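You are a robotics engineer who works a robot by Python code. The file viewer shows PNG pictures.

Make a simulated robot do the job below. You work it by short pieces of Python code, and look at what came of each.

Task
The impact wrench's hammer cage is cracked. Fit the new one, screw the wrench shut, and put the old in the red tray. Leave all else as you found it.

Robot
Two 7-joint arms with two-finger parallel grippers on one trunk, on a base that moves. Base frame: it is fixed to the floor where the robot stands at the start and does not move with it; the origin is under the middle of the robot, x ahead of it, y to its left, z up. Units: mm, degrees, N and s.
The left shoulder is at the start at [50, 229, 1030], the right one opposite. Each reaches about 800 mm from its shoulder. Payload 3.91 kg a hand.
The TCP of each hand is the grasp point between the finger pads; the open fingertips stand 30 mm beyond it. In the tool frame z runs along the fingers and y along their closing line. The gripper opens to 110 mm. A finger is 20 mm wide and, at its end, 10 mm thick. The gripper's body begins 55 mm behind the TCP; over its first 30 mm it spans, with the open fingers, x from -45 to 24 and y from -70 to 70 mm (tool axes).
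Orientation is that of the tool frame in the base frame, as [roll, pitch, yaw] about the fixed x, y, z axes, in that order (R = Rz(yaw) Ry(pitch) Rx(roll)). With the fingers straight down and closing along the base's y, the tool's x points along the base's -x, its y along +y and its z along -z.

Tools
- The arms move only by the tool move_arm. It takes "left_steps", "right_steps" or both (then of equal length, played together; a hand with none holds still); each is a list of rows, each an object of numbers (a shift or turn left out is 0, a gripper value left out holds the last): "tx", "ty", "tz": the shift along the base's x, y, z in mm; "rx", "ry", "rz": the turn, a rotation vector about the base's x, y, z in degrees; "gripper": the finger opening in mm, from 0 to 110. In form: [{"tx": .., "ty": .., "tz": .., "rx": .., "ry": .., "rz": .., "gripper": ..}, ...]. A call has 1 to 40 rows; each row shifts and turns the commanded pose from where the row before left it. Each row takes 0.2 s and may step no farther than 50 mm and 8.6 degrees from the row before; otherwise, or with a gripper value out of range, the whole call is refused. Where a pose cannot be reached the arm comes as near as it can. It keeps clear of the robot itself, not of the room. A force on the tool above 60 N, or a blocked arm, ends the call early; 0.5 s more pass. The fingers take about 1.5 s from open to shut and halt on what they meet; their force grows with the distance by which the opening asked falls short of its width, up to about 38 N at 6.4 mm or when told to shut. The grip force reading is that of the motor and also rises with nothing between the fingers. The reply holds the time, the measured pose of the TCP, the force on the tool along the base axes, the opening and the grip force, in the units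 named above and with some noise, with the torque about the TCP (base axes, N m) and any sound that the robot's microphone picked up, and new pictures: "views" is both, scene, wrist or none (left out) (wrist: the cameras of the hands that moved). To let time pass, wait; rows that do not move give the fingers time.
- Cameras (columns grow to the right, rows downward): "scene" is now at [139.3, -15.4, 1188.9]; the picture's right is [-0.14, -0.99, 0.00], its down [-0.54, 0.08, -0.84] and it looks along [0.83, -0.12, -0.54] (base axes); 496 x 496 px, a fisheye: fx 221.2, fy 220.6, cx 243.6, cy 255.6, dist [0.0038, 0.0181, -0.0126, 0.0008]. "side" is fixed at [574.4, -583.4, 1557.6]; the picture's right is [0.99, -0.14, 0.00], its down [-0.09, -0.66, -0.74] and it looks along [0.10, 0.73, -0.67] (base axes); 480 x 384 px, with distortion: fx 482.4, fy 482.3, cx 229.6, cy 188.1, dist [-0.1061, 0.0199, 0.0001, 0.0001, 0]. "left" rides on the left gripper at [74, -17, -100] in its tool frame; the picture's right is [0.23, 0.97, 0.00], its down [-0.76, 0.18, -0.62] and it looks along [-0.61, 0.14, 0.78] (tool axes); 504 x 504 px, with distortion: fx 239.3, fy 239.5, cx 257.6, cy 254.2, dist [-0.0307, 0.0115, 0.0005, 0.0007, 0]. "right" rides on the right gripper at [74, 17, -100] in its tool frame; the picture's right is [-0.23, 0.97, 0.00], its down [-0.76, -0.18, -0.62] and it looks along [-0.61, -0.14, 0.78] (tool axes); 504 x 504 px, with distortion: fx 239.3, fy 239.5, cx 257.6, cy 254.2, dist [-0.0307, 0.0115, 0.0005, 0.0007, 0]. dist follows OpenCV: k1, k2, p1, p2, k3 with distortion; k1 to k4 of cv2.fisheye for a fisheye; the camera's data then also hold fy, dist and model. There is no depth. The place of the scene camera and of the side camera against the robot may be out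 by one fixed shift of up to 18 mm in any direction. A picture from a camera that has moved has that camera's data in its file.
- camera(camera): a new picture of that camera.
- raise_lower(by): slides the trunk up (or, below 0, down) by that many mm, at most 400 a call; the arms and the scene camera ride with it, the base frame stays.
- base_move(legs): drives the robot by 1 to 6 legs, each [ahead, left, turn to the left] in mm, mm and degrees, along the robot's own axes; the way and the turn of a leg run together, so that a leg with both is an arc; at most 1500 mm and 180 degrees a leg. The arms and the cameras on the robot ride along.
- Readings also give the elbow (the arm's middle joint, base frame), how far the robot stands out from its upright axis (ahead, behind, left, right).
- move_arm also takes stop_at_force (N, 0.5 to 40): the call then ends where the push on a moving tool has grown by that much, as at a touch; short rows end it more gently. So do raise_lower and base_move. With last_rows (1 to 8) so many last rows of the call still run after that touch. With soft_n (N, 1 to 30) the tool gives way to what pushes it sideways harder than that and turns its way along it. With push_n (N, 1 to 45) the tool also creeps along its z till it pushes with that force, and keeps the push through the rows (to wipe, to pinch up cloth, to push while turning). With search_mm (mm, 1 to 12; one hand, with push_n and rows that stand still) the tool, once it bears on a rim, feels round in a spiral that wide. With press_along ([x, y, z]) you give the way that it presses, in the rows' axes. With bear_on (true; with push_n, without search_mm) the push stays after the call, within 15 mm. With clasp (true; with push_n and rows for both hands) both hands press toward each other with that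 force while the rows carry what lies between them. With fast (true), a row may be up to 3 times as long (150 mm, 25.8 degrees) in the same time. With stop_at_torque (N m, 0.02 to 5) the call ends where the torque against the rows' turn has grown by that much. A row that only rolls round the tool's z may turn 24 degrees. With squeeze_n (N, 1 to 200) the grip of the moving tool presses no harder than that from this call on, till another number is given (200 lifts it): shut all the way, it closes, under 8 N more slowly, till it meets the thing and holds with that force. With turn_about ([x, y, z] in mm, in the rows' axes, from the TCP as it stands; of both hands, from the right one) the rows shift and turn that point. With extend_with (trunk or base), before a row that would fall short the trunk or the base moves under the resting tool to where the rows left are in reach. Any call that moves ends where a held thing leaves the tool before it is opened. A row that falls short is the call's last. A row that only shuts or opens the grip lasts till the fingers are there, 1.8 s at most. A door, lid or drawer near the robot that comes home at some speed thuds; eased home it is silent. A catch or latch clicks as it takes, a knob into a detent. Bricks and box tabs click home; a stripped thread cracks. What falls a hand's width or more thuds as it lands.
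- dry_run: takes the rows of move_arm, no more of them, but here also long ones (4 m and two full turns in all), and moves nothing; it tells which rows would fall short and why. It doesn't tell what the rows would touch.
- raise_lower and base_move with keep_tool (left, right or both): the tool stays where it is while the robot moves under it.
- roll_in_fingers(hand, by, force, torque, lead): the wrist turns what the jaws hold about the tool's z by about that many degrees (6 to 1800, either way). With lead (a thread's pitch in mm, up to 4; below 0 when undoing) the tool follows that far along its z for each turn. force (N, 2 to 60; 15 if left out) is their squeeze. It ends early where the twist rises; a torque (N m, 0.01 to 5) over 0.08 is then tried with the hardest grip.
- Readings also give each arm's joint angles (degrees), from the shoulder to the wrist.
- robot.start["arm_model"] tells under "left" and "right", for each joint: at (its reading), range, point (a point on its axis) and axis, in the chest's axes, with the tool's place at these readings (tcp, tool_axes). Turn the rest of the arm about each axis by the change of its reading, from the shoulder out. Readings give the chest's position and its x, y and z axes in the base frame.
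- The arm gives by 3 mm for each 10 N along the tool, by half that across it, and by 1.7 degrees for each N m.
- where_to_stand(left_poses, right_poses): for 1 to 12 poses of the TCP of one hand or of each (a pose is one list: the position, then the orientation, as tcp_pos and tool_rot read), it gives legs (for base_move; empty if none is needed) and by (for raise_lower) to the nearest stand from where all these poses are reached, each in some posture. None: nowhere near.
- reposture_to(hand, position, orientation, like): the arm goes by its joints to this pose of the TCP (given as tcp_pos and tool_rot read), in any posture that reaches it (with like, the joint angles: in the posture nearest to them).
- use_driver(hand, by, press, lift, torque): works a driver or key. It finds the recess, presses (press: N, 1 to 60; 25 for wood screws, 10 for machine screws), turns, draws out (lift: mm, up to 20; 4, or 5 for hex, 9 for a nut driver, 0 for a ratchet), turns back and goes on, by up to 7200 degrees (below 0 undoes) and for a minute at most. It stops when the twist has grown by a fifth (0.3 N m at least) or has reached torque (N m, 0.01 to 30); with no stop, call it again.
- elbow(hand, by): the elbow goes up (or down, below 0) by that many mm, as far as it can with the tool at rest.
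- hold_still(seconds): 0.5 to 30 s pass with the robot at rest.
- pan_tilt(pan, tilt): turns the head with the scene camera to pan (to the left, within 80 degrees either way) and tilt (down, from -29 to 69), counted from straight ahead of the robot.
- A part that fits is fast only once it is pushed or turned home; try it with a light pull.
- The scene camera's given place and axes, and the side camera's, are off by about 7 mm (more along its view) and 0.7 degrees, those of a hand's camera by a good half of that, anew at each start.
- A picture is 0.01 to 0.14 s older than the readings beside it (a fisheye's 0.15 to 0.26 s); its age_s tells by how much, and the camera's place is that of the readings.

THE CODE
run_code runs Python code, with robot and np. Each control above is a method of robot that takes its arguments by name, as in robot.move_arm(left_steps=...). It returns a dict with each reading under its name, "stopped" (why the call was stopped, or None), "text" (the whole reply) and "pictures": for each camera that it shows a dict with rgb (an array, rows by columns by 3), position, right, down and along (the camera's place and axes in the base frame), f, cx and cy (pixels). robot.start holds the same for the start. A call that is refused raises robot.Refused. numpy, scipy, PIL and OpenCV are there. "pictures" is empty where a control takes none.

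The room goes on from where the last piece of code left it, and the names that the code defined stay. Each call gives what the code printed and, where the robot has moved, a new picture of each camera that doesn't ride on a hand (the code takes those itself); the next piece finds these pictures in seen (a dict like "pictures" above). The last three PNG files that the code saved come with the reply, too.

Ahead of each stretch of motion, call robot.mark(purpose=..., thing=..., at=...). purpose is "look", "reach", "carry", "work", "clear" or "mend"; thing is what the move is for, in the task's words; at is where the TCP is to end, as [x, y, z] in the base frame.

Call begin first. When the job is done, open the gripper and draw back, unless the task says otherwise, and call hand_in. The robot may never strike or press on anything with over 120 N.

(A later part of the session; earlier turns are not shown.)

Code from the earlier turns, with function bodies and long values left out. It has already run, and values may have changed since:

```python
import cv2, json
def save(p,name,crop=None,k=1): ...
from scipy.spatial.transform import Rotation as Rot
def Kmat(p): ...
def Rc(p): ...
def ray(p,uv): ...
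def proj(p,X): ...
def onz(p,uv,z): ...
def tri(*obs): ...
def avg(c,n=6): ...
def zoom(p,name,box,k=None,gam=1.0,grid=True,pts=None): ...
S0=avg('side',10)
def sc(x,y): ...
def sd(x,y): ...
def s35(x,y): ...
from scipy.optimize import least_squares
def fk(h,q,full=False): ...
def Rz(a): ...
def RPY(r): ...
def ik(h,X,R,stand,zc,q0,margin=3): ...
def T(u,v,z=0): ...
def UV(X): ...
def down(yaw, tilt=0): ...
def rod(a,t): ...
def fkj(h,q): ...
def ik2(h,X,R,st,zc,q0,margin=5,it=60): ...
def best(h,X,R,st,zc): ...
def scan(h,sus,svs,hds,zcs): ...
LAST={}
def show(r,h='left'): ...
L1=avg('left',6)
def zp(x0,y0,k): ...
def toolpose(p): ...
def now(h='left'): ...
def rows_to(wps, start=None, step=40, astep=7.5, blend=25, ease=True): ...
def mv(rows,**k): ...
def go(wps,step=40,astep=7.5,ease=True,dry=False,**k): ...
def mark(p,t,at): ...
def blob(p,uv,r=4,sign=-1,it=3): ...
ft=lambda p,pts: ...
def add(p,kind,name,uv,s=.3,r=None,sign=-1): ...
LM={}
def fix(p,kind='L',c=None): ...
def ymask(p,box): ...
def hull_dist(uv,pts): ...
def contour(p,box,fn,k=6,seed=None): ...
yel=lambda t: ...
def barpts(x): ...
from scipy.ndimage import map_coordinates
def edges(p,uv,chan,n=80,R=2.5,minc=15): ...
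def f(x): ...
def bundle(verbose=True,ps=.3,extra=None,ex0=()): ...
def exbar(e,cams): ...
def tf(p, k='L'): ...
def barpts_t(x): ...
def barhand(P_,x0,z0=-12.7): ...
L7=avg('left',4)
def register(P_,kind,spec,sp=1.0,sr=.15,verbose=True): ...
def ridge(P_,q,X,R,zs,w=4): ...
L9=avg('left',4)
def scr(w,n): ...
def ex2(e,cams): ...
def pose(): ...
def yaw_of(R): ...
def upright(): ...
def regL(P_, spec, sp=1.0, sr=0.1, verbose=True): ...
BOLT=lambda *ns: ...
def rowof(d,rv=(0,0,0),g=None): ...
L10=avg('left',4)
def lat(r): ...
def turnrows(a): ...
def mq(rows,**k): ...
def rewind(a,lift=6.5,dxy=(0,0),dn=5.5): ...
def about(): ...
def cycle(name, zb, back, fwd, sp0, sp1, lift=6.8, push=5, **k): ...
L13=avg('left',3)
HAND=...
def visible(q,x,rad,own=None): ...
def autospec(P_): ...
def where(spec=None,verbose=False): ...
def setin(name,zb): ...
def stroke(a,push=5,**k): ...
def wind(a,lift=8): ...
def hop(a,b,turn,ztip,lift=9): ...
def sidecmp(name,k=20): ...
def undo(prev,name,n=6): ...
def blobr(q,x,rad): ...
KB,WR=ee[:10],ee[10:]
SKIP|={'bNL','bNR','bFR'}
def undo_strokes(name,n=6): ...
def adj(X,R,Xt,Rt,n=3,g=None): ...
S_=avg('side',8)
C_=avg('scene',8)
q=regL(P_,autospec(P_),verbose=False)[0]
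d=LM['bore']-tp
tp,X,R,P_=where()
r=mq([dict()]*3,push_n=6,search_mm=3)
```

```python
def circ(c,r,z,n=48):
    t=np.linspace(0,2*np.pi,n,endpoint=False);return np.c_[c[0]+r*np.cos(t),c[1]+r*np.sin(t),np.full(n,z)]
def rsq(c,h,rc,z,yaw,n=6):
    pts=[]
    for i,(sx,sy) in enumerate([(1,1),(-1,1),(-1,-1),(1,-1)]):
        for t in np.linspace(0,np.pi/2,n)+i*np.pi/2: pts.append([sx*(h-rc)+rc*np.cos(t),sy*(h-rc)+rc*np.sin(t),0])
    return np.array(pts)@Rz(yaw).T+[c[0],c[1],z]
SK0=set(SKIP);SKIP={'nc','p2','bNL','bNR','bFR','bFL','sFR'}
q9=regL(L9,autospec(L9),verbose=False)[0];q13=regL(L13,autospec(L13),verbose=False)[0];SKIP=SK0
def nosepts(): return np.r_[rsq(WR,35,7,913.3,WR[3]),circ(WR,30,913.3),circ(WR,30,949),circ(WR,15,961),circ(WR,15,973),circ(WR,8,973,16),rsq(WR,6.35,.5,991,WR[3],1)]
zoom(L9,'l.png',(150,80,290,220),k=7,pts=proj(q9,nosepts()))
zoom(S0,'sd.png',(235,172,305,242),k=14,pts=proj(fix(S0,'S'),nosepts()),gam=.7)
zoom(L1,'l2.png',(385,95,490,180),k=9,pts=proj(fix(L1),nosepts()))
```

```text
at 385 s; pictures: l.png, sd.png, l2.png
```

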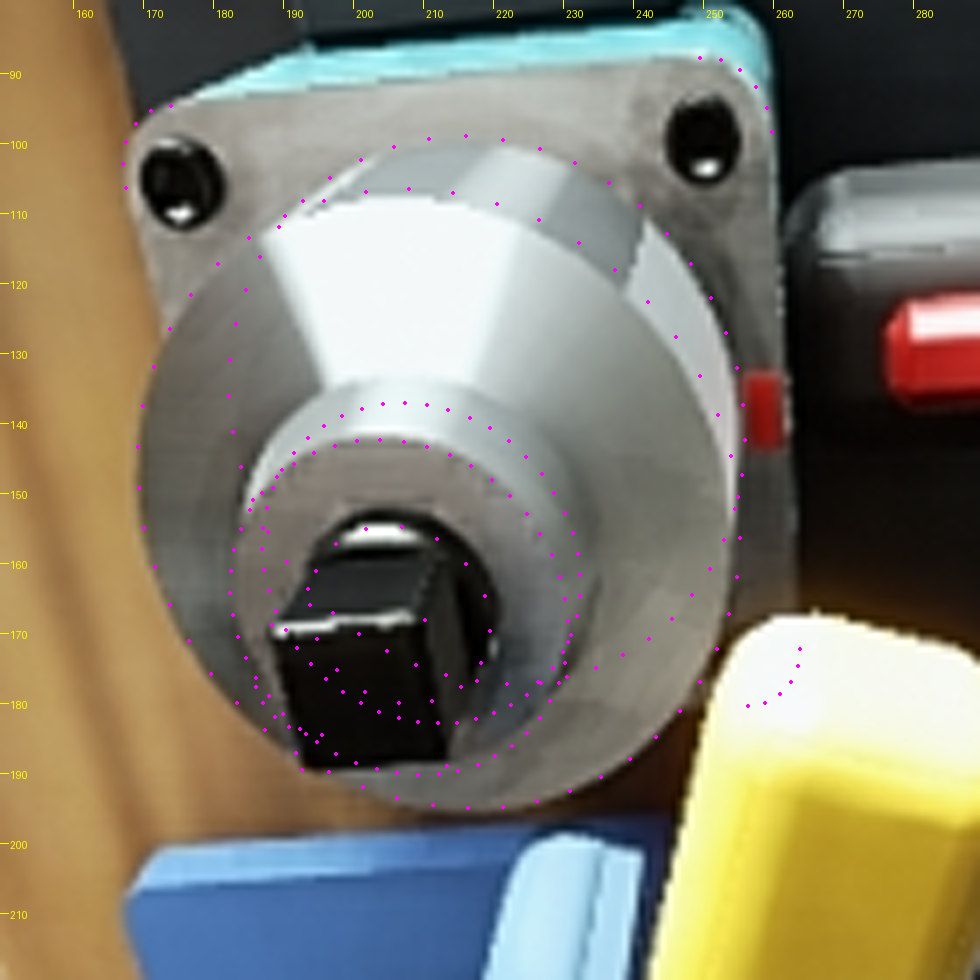

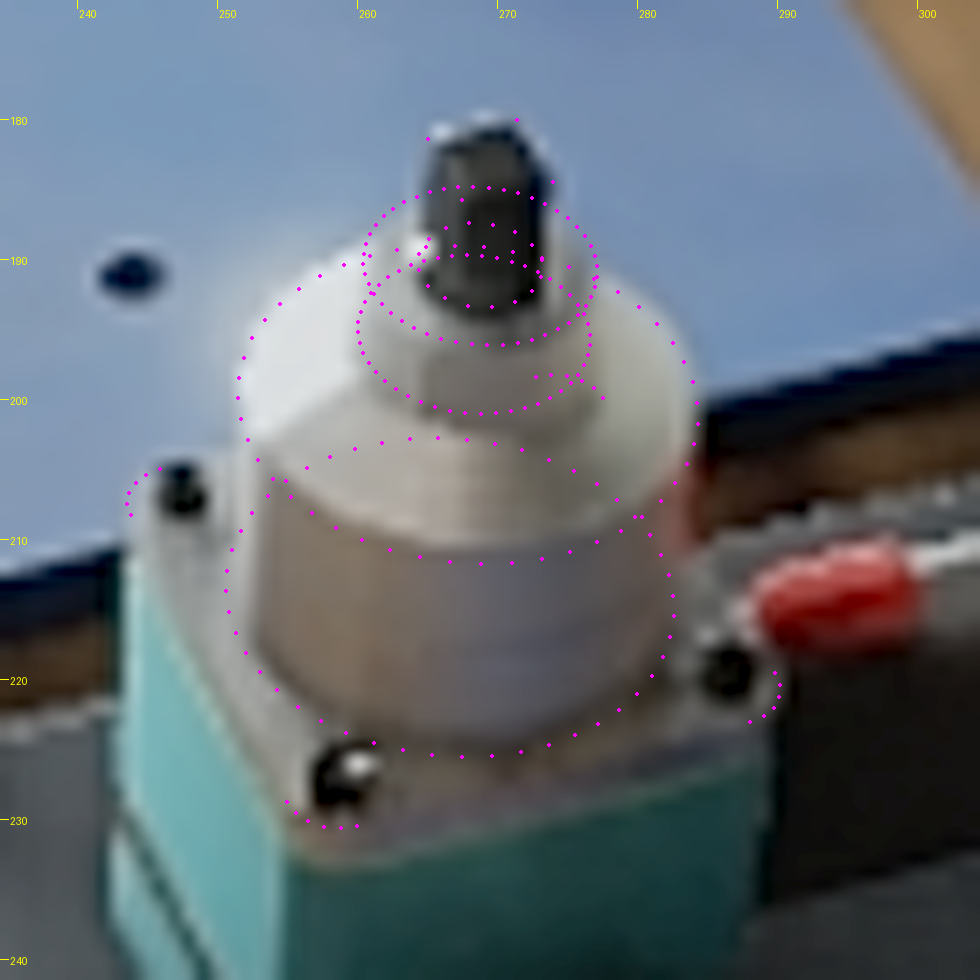

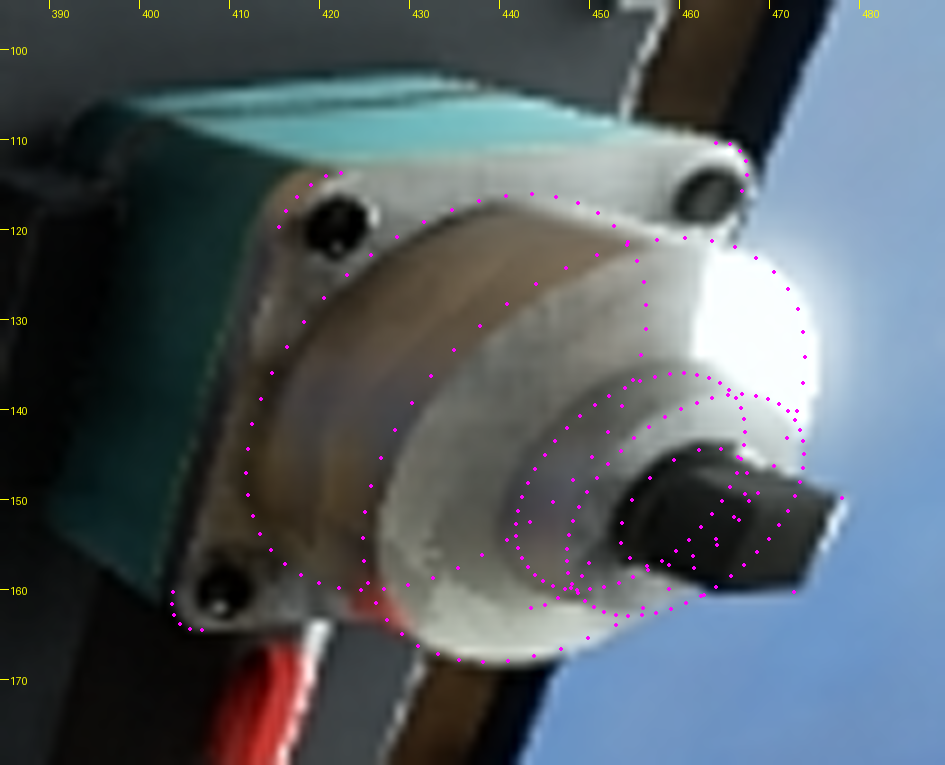

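```python
PSI=WR[3]+90
mark('clear','hex key',T(953,-302,980))
r=mq([dict(tz=1.2,gripper=17),dict(gripper=36)][1:])
X,R=pose();tgt=np.r_[WR[:2],1025]
mark('reach','nose housing',np.r_[WR[:2],955])
r=go([(X+[0,0,62],None,None),(T(830,-195,1035),None,78),(tgt,down(PSI),78)])
HAND[:]=[np.array([[0,296],[72,262],[112,264],[150,205],[172,184],[197,186],[197,222],[165,278],[312,298],[302,240],[316,213],[335,216],[385,312],[425,318],[504,400],[504,504],[0,504]],np.float32)]
L16=avg('left',4);q,X,R=regL(L16,autospec(L16));print(UV(X),UV(WR[:3]))
zoom(L16,'l.png',(0,0,504,330),k=2,pts=proj(q,np.r_[nosepts(),np.array(list(LM.values()))]))
zoom(L16,'l2.png',(190,130,320,260),k=8)
```

```text
stop: None | t 388.5 | pos [736.8, 41.6, 1021.8] uv [ 730.3 -106.1 1021.8] rot [179.4, 0.1, -76.8] F [0.5, 0.9, 1.0] Tq [0.0, 0.0, 0.0] w 78.6 gf 0.1 q [81.5, 77.6, -69.2, 122.5, -84.2, 101.8, -26.1]
  > left joints allow a turn about the tool's z of: [140.0, -190.0]
   cam-derived [ 737.52   41.55 1021.53] [ 730.99 -106.32 1021.53] [179.45   0.13 -76.94]
regL [-1.41 -0.4  -0.16 -0.01  0.02  0.04] {'rot': [0.1, 0.1], 'v0': [-0.1, -0.1], 'v1': [0.1, -0.1], 'v2': [0.1, 0.0]}
[ 729.54 -106.43 1021.37] [ 730.28 -107.94  915.51]
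at 388 s; pictures: scene, side, l.png, l2.png
```

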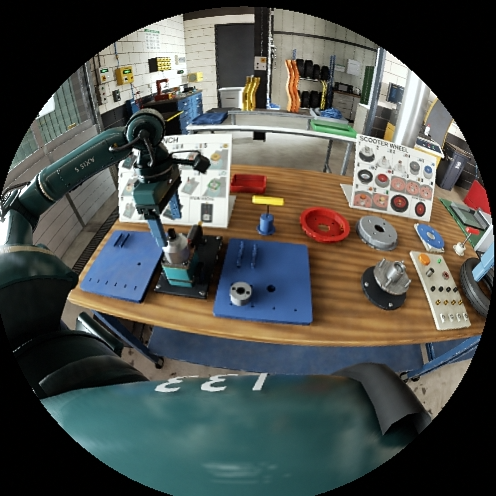

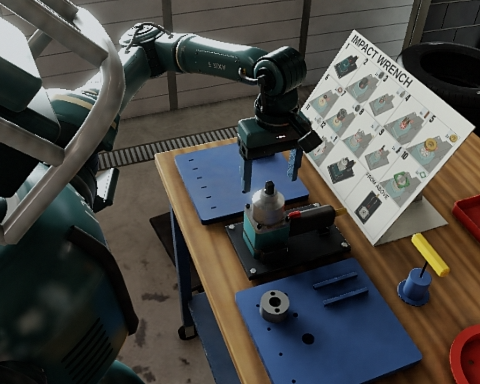

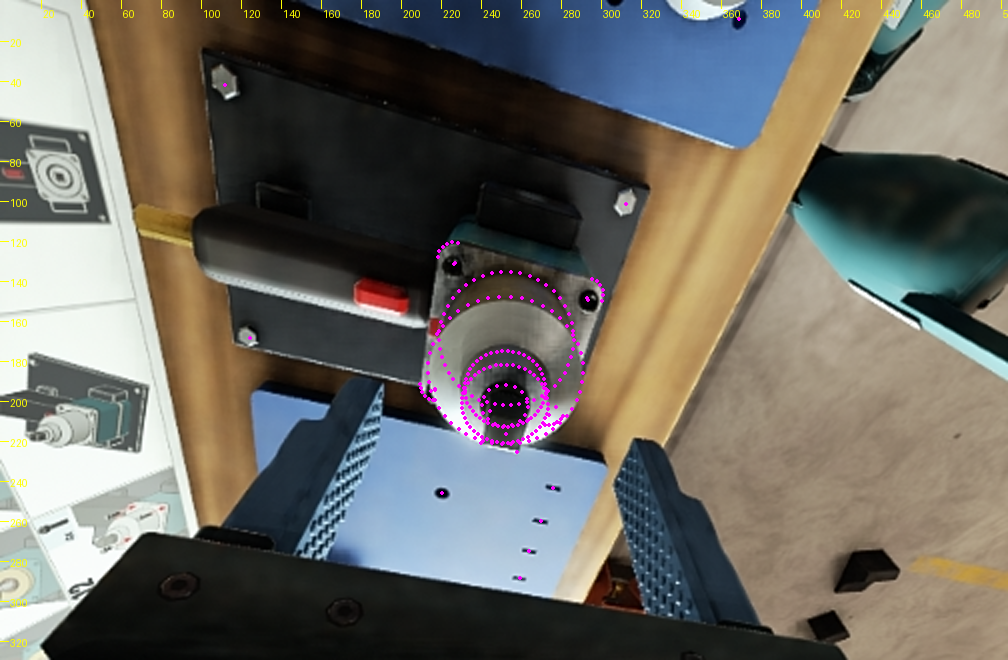

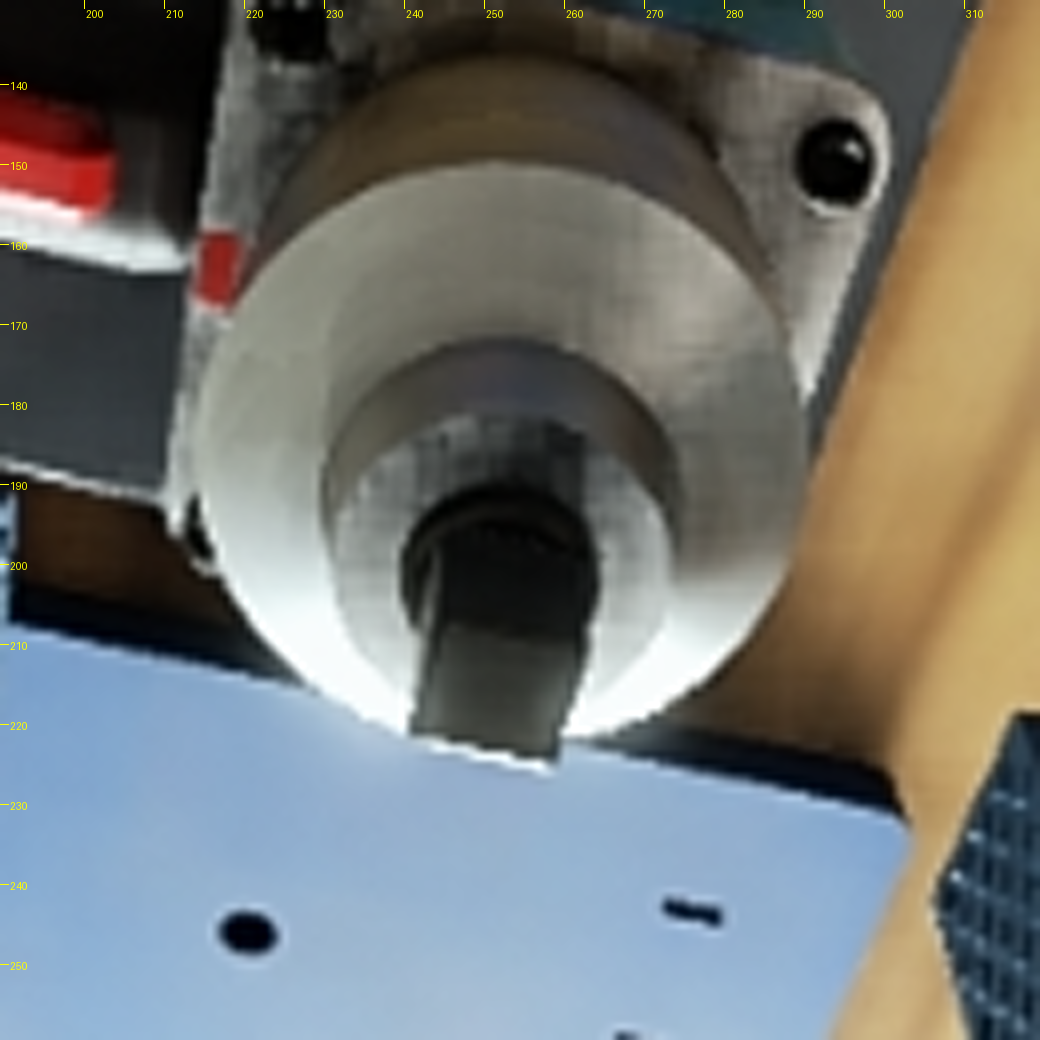

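```python
r=mq(rows_to([(np.r_[WR[:2],955],down(PSI),None)],start=(X,R),step=24));show(r)
L17=avg('left',4);q,X,R=regL(L17,autospec(L17));print(UV(X),UV(WR[:3]),Rot.from_matrix(R).as_euler('xyz',degrees=True))
def nosepts(): return np.r_[rsq(WR,35,7,913.3,WR[3]),circ(WR,29,913.3),circ(WR,29,950),circ(WR,15.3,959),circ(WR,15.3,972)]
zoom(L17,'l.png',(0,0,504,330),k=2,pts=proj(q,np.r_[nosepts(),np.array(list(LM.values()))]))
zoom(L17,'l2.png',(170,120,340,290),k=6,pts=proj(q,nosepts()))
```

```text
stop: None | t 389.8 | pos [735.3, 37.7, 951.2] uv [ 728.1 -109.7  951.2] rot [179.9, -0.1, -77.2] F [-0.8, 0.1, -0.2] Tq [0.03, -0.01, -0.01] w 78.6 gf 0.1 q [72.9, 78.5, -73.9, 124.3, -93.0, 91.3, -26.4]
  > left joints allow a turn about the tool's z of: [140.0, -190.0]
Traceback (most recent call last):
  File "code66", line 3, in <module>
    L17=avg('left',4);q,X,R=regL(L17,autospec(L17));print(UV(X),UV(WR[:3]),Rot.from_matrix(R).as_euler('xyz',degrees=True))
                            ~~~~^^^^^^^^^^^^^^^^^^^
  File "code33", line 14, in regL
    s=least_squares(lambda x:np.r_[((proj(cam(x),X)-uv)/sg).ravel(),x[:3]/sp,x[3:]/sr],np.zeros(6),loss='soft_l1')
  File "code33", line 14, in <lambda>
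    s=least_squares(lambda x:np.r_[((proj(cam(x),X)-uv)/sg).ravel(),x[:3]/sp,x[3:]/sr],np.zeros(6),loss='soft_l1')
                                     ~~~~^^^^^^^^^^
  File "code2", line 23, in proj
    return uv[0] if X.ndim==1 else uv
           ~~^^^
IndexError: index 0 is out of bounds for axis 0 with size 0
at 390 s; pictures: scene, side
```

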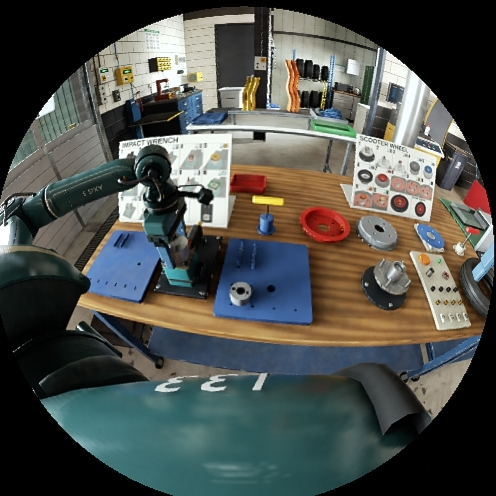

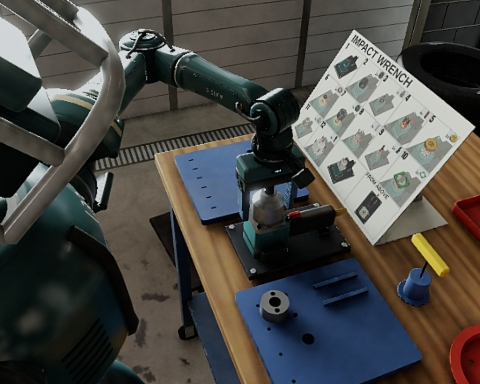

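```python
print(LAST['chest position'],LAST['trunk travel left (down, up)'])
q=fix(L17);print(UV(toolpose(L17)[0]))
def nosepts(): return np.r_[rsq(WR,35,7,913.3,WR[3]),circ(WR,29,913.3),circ(WR,29,950),circ(WR,15.3,959),circ(WR,15.3,972)]
zoom(L17,'l.png',(0,0,504,330),k=2,pts=proj(q,np.r_[nosepts(),np.array(list(LM.values()))]))
zoom(L17,'l2.png',(170,120,340,300),k=6,pts=proj(q,nosepts()))
```

```text
[352.2, -256.8, 1154.1] [-374.0, 129.0]
[ 728.78 -109.1   953.13]
at 390 s; pictures: l.png, l2.png
```

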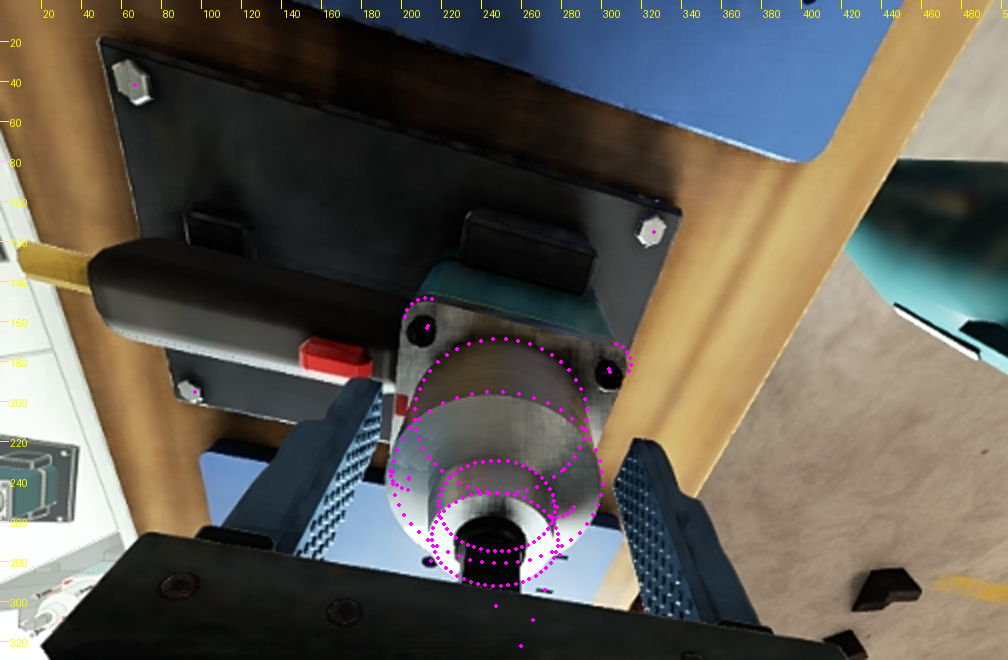

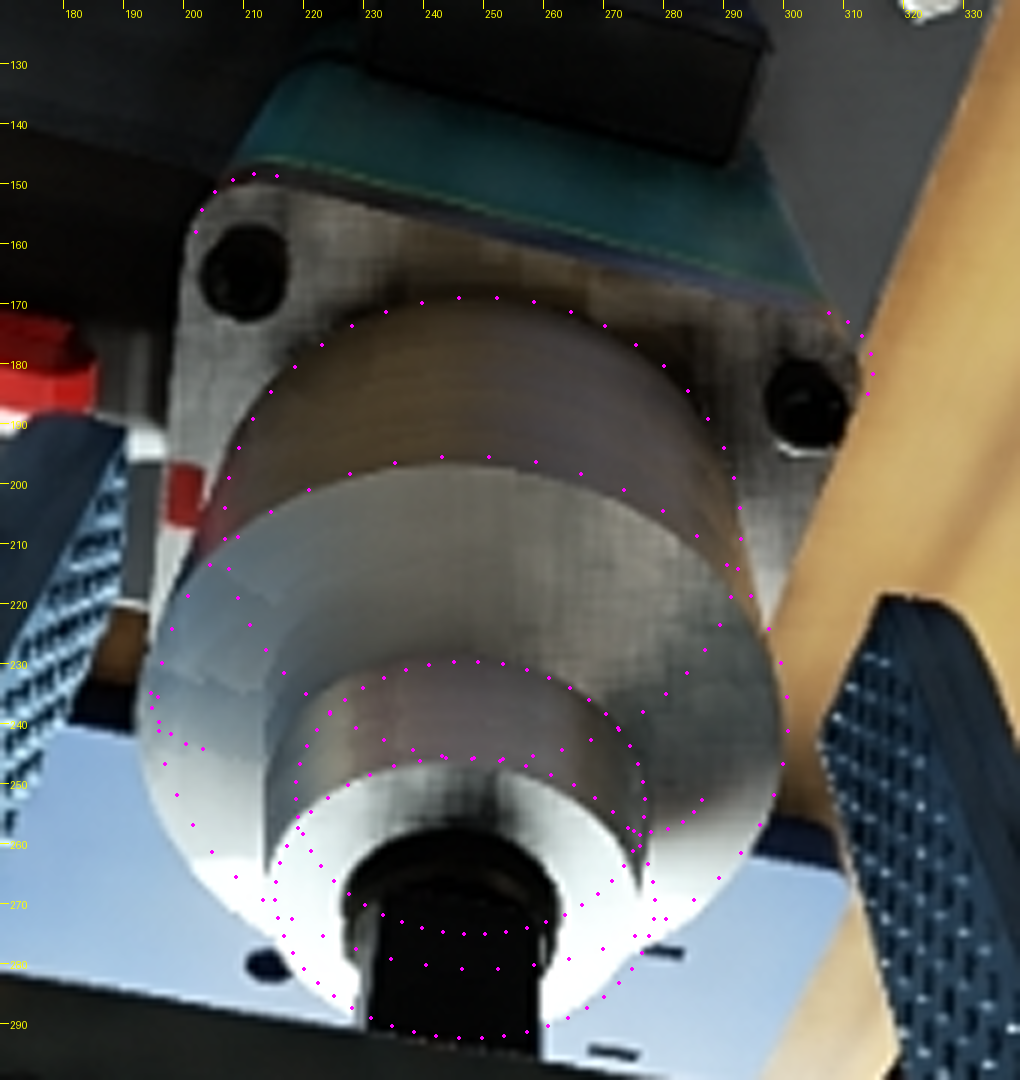

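```python
def edgefit(P_,q,model,x0,prior,Rs=(4,2.5,1.5),minc=4,ret=False):
    # model(x)-> (N,3) pts, (N,3) tangents ; prior: sigmas
    img=cv2.GaussianBlur(np.sqrt(P_['rgb'].astype(np.float32)/255)*255,(0,0),.6);x=np.array(x0,float);x0=x.copy()
    for R_ in Rs:
        X,Tn=model(x);uv=proj(q,X);t=proj(q,X+Tn*.1)-uv;t/=np.linalg.norm(t,axis=1)[:,None];nn=np.c_[t[:,1],-t[:,0]]
        ts=np.arange(-R_,R_+.01,.1);S=uv[:,None]+ts[None,:,None]*nn[:,None]
        g=sum(np.gradient(map_coordinates(img[...,c],[S[...,1],S[...,0]],order=3,mode='nearest'),.1,axis=1)**2 for c in range(3))**.5/1.7
        j=g.argmax(1);gm=g.max(1);ok=(gm>minc)&(j>0)&(j<len(ts)-1)&(uv[:,1]<262+uv[:,0]*.1)&(uv.min(1)>3)&(uv[:,0]<500)
        E=S[np.arange(len(j)),j]
        f=lambda x:np.r_[((proj(q,model(x)[0])-E)*nn).sum(1)[ok]/.5,(x-x0)/np.array(prior)]
        s=least_squares(f,x,loss='cauchy');x=s.x
    info=(int(ok.sum()),round(float(np.median(np.abs(s.fun[:ok.sum()])))*.5,2))
    return (x,info,E[ok]) if ret else (x,info)
def arc(r,z,a0,a1,n=24,c=(0,0)):
    t=np.radians(np.linspace(a0,a1,n));return np.c_[c[0]+r*np.cos(t),c[1]+r*np.sin(t),np.full(n,z)],np.c_[-np.sin(t),np.cos(t),0*t]
def seg(a,b,n=12):
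    a=np.array(a,float);b=np.array(b,float);return np.linspace(a,b,n),np.tile((b-a)/np.linalg.norm(b-a),(n,1))
def cat(*c): return np.vstack([i[0] for i in c]),np.vstack([i[1] for i in c])
def posed(c):
    def m(x):
        R=Rot.from_euler('xyz',x[3:6],degrees=True).as_matrix();return c[0]@R.T+x[:3],c[1]@R.T
    return m
# nose in tool-like axes (z down, origin flange top, x toward the camera)
NOSE=cat(arc(29.3,-36.7,-115,105,44),arc(15.2,-58.7,-80,75,24),seg((35,-26,0),(35,26,0),20),seg((26,-35,0),(-5,-35,0)),seg((26,35,0),(8,35,0),8))
def nosehand(P_,x0): return edgefit(P_,tf(P_),posed(NOSE),x0,[5,5,3,1,1,2],ret=True)
x,info,E=nosehand(L17,[-1.8,-2.5,39.5,0,0,0]);print(x,info)
X,R=pose();d=R@np.r_[x[:2],0];print(UV(d))
zoom(L17,'l2.png',(170,120,340,300),k=6,pts=proj(tf(L17),posed(NOSE)(x)[0]))
r=mq([rowof(d*.6,g=70),rowof(d*.4,g=66),dict()])
L18=avg('left',4);x,info,E=nosehand(L18,[0,0,39.5,0,0,0]);print(x,info)
```

```text
[-1.6  -2.69 38.07  0.03 -0.78  0.4 ] (97, 0.27)
[ 2.65  1.66 -0.01]
[-0.05  1.69 40.25  0.16 -0.12  0.31] (93, 0.31)
at 391 s; pictures: scene, side, l2.png
```

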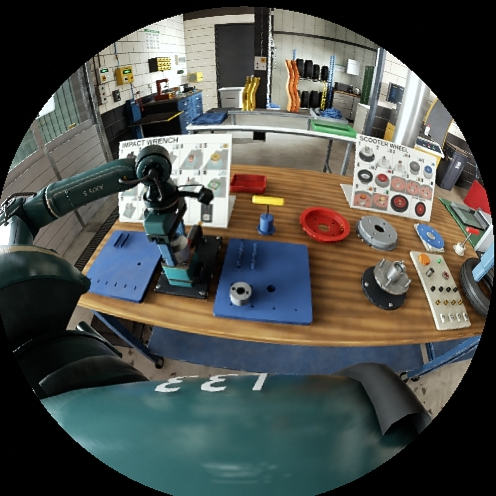

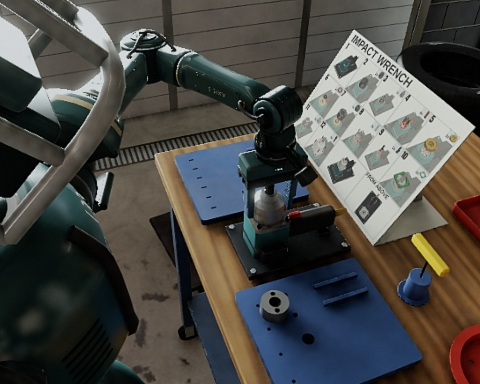

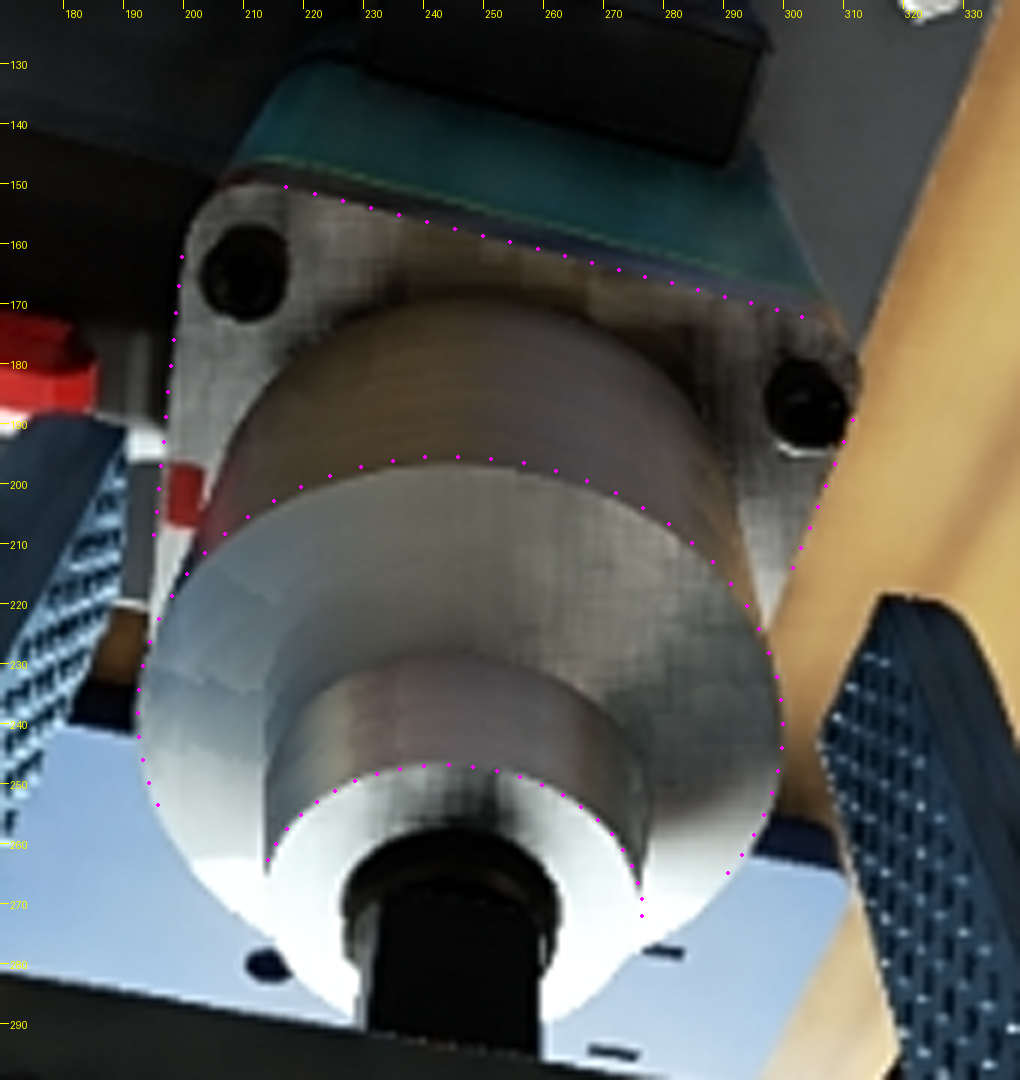

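```python
X,R=pose();d=R@np.r_[x[0],x[1]-.2,0]
r=mq([rowof(d,g=63),dict(),dict(gripper=0)],squeeze_n=28);show(r)
L19=avg('left',4);x,info,E=nosehand(L19,[0,0,40,0,0,0]);print(x,info);NOSEH=x.copy();NOSEPOSE=pose()
mark('carry','nose housing',np.r_[WR[:2],1045])
r=mq([dict(tz=1.5)]*2+[dict(tz=2.5)]*4+[dict()]*2,stop_at_force=10);show(r)
L20=avg('left',4);x,info,E=nosehand(L20,NOSEH);print(x,info)
zoom(L20,'l2.png',(170,110,340,290),k=6,gam=.7)
S_=avg('side',8);C_=avg('scene',8)
zoom(S_,'sd.png',(235,172,305,252),k=12,gam=.7);zoom(C_,'sc.png',(150,225,210,290),k=14,gam=.8)
```

```text
stop: None | t 392.0 | pos [735.6, 39.9, 953.4] uv [ 728.8 -107.6  953.4] rot [180.0, -0.1, -77.2] F [0.5, 0.2, 0.2] Tq [-0.05, 0.01, -0.02] w 57.4 gf 22.9 q [73.0, 78.7, -73.6, 123.9, -92.7, 91.6, -27.0]
  > left joints allow a turn about the tool's z of: [140.0, -190.0]
[ 0.7   0.1  39.77 -0.2   0.04  0.13] (87, 0.17)
stop: None | t 394.1 | pos [736.4, 39.1, 968.3] uv [ 729.4 -108.5  968.3] rot [180.0, -0.1, -77.2] F [0.1, 0.5, -3.3] Tq [-0.01, 0.0, -0.01] w 57.4 gf 22.6 q [74.4, 78.5, -72.2, 123.9, -91.0, 93.7, -26.8]
  > left joints allow a turn about the tool's z of: [140.0, -190.0]
[ 0.55  0.07 40.29 -0.    0.05  0.12] (92, 0.27)
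at 394 s; pictures: scene, side, l2.png, sd.png, sc.png
```

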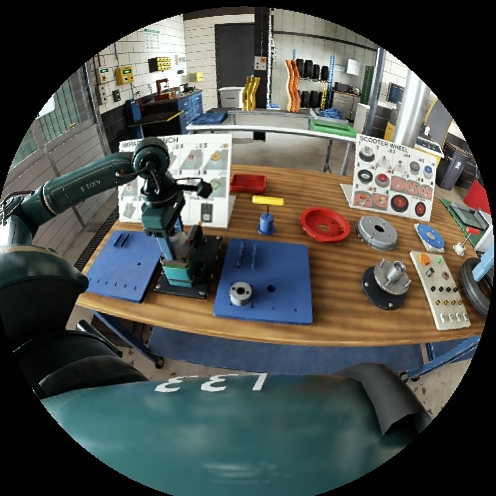

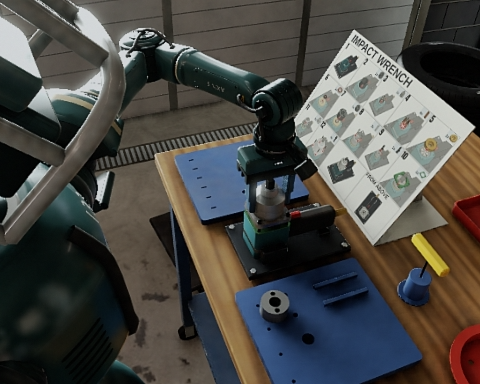

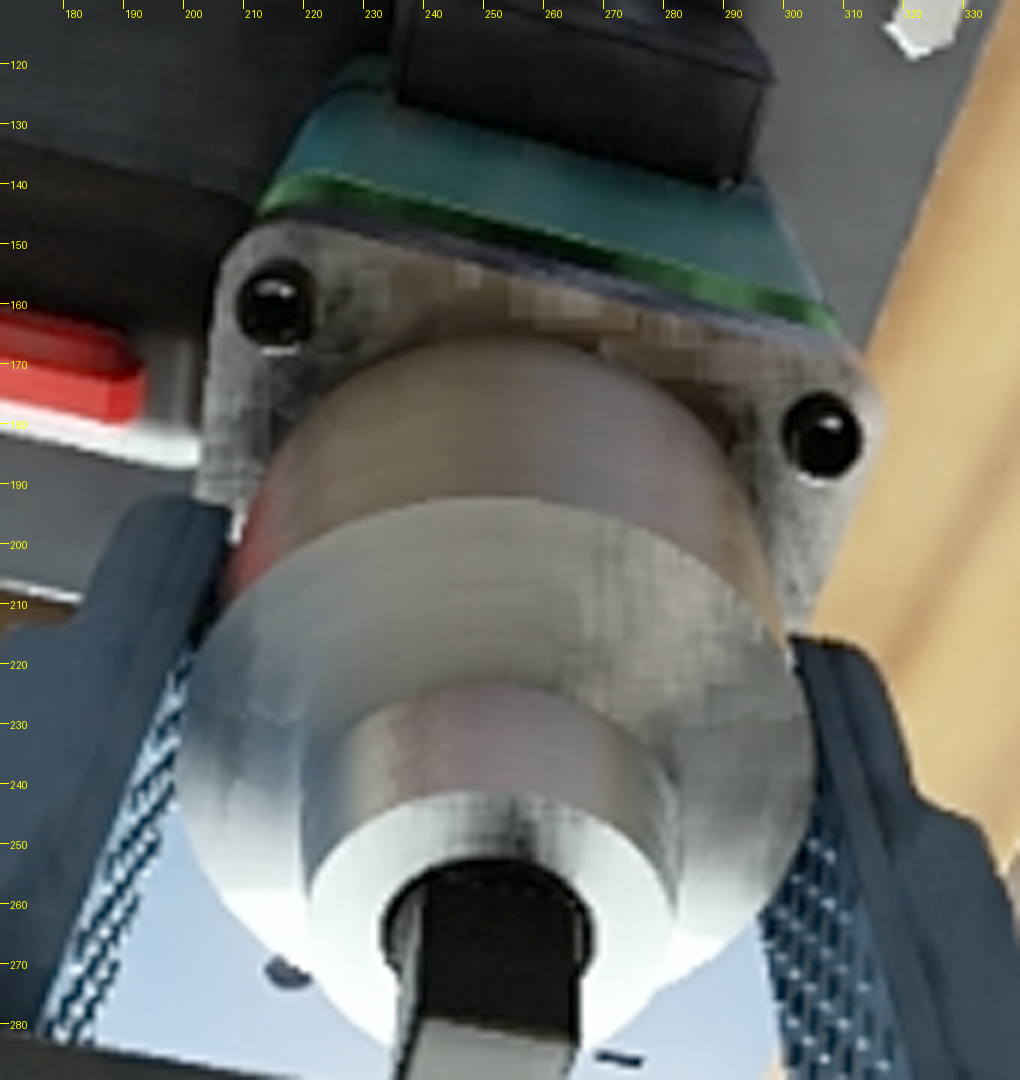

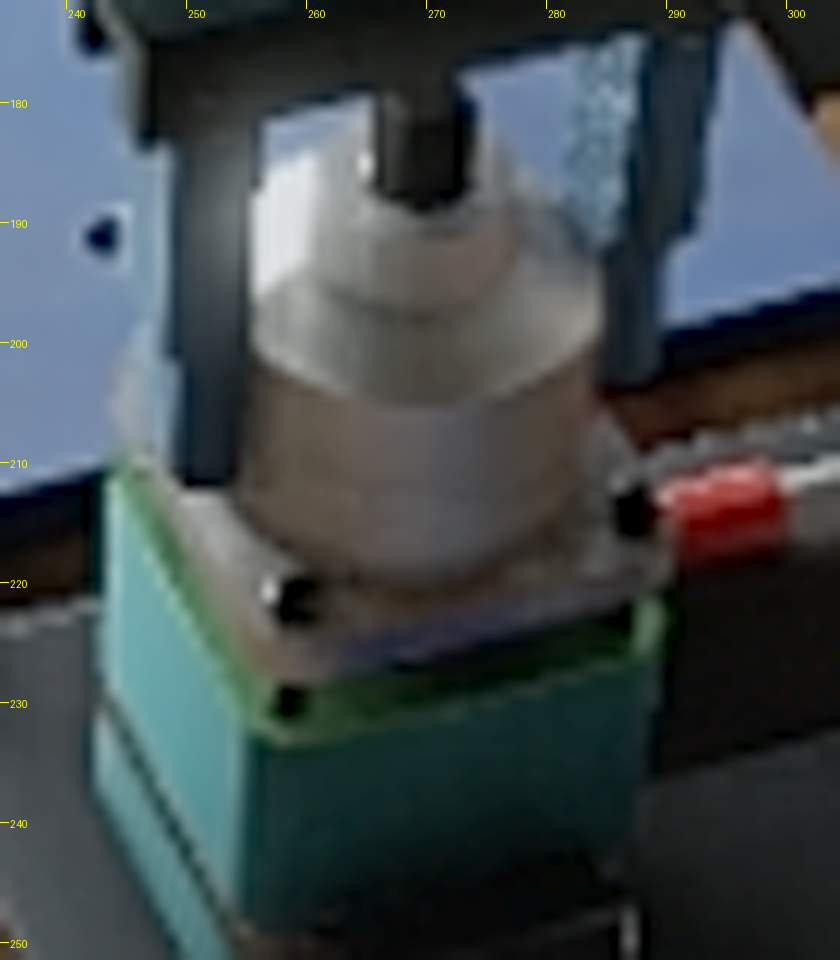

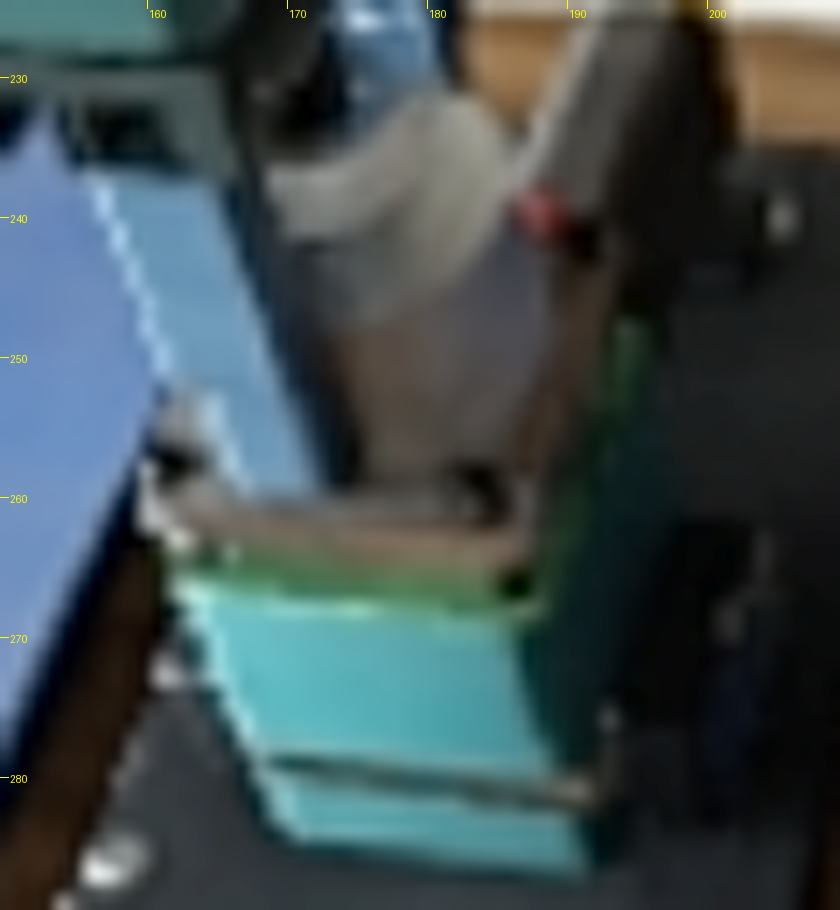

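```python
r=mq([dict(tz=5)]*6,stop_at_force=6);show(r)
if not r['stopped']:
    r=mq([dict(tz=12),dict(tz=22),dict(tz=22),dict(tz=10)]);show(r)
L21=avg('left',4);print(nosehand(L21,NOSEH)[:2])
zoom(L21,'l.png',(0,0,504,330),k=2)
S21=avg('side',10);C21=avg('scene',10)
zoom(S21,'sd.png',(230,152,310,252),k=10,gam=.7);zoom(C21,'sc.png',(140,195,210,290),k=11,gam=.8)
```

```text
stop: None | t 395.7 | pos [738.1, 41.1, 998.9] uv [ 731.5 -106.9  998.9] rot [180.0, -0.1, -77.2] F [-0.4, 0.0, -1.5] Tq [0.01, 0.0, 0.01] w 57.4 gf 22.6 q [77.6, 78.0, -69.2, 123.2, -87.2, 98.6, -26.7]
  > left joints allow a turn about the tool's z of: [140.0, -190.0]
stop: None | t 396.9 | pos [737.0, 37.5, 1063.8] uv [ 729.7 -110.2 1063.8] rot [180.0, -0.1, -77.2] F [0.4, -0.6, -1.2] Tq [0.01, 0.0, 0.03] w 57.4 gf 22.3 q [86.0, 75.3, -65.6, 120.7, -79.9, 108.0, -25.0]
  > left joints allow a turn about the tool's z of: [140.0, -190.0]
(array([ 0.08, -0.06, 41.16,  0.05, -0.51,  0.31]), (97, 0.34))
at 397 s; pictures: scene, side, l.png, sd.png, sc.png
```

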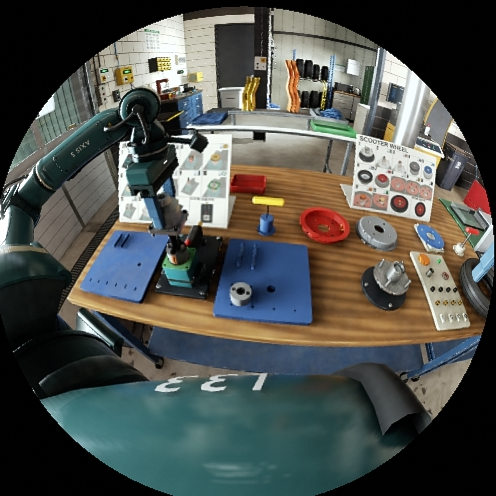

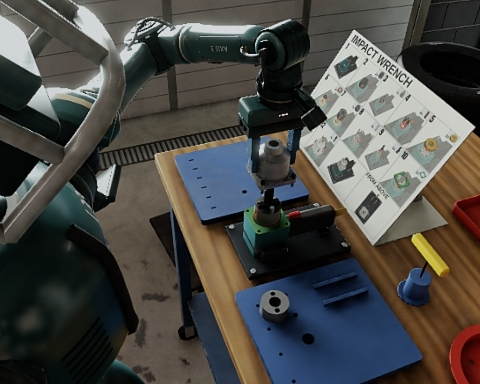

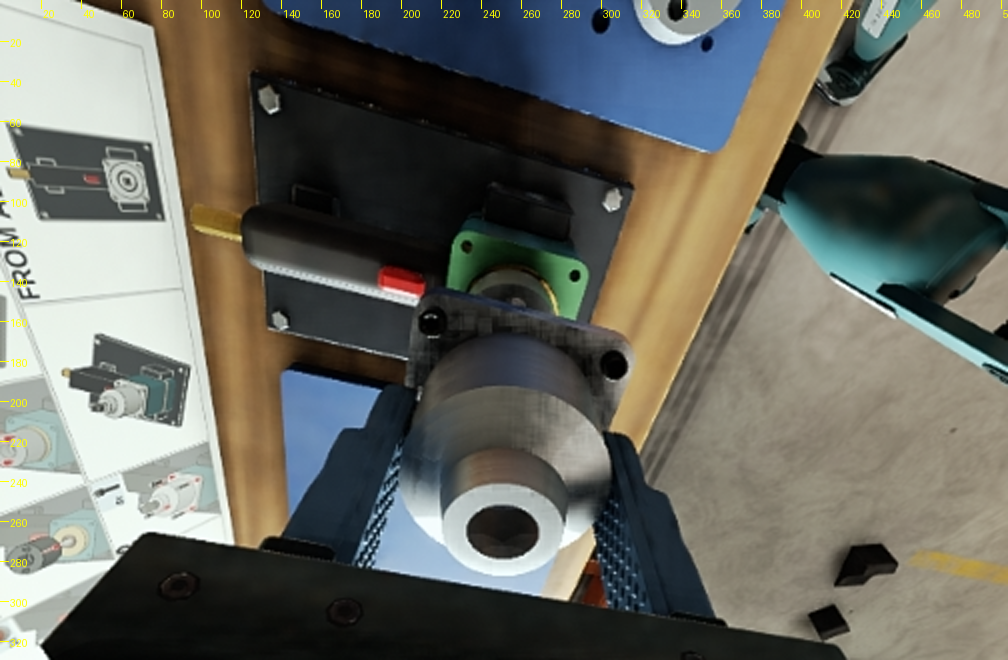

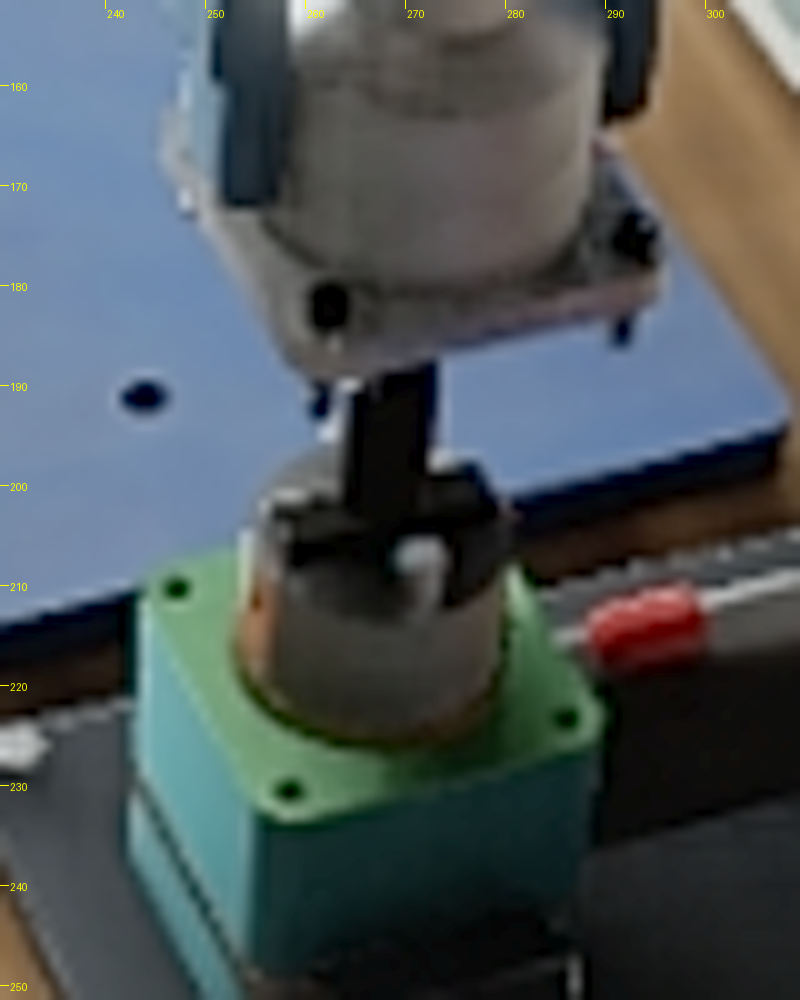

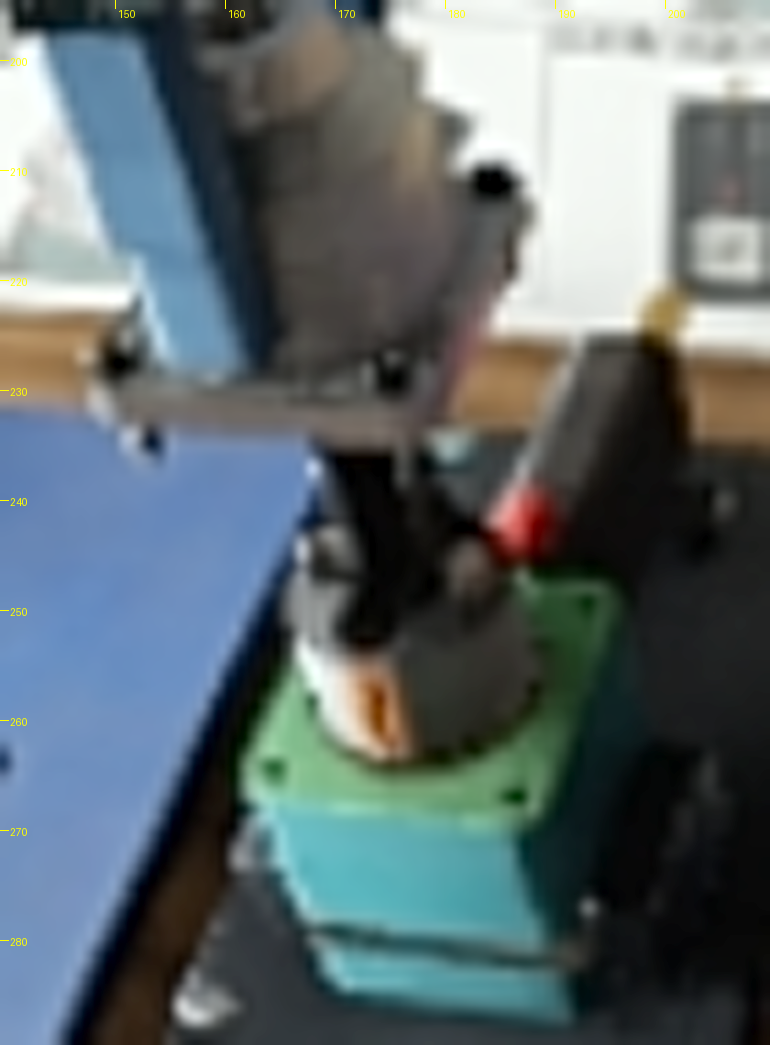

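```python
SK0=set(SKIP);SKIP={'nc','p2','bNL','bNR','bFR','bFL','sFR','sNR','sNL','sFL'}
HK=[np.array([[0,296],[72,262],[186,276],[205,222],[222,196],[246,198],[252,165],[290,168],[301,185],[294,228],[303,238],[318,300],[425,318],[504,400],[504,504],[0,504]],np.float32)]
H0=list(HAND);HAND[:]=HK
q10=regL(L10,autospec(L10),verbose=False)[0];q4=regL(L7,autospec(L7),verbose=False)[0]
HAND[:]=H0
zoom(L10,'l.png',(100,100,180,210),k=9);zoom(L7,'l2.png',(300,180,420,260),k=9)
zoom(L21,'l3.png',(205,100,315,180),k=9)
```

```text
at 397 s; pictures: l.png, l2.png, l3.png
```

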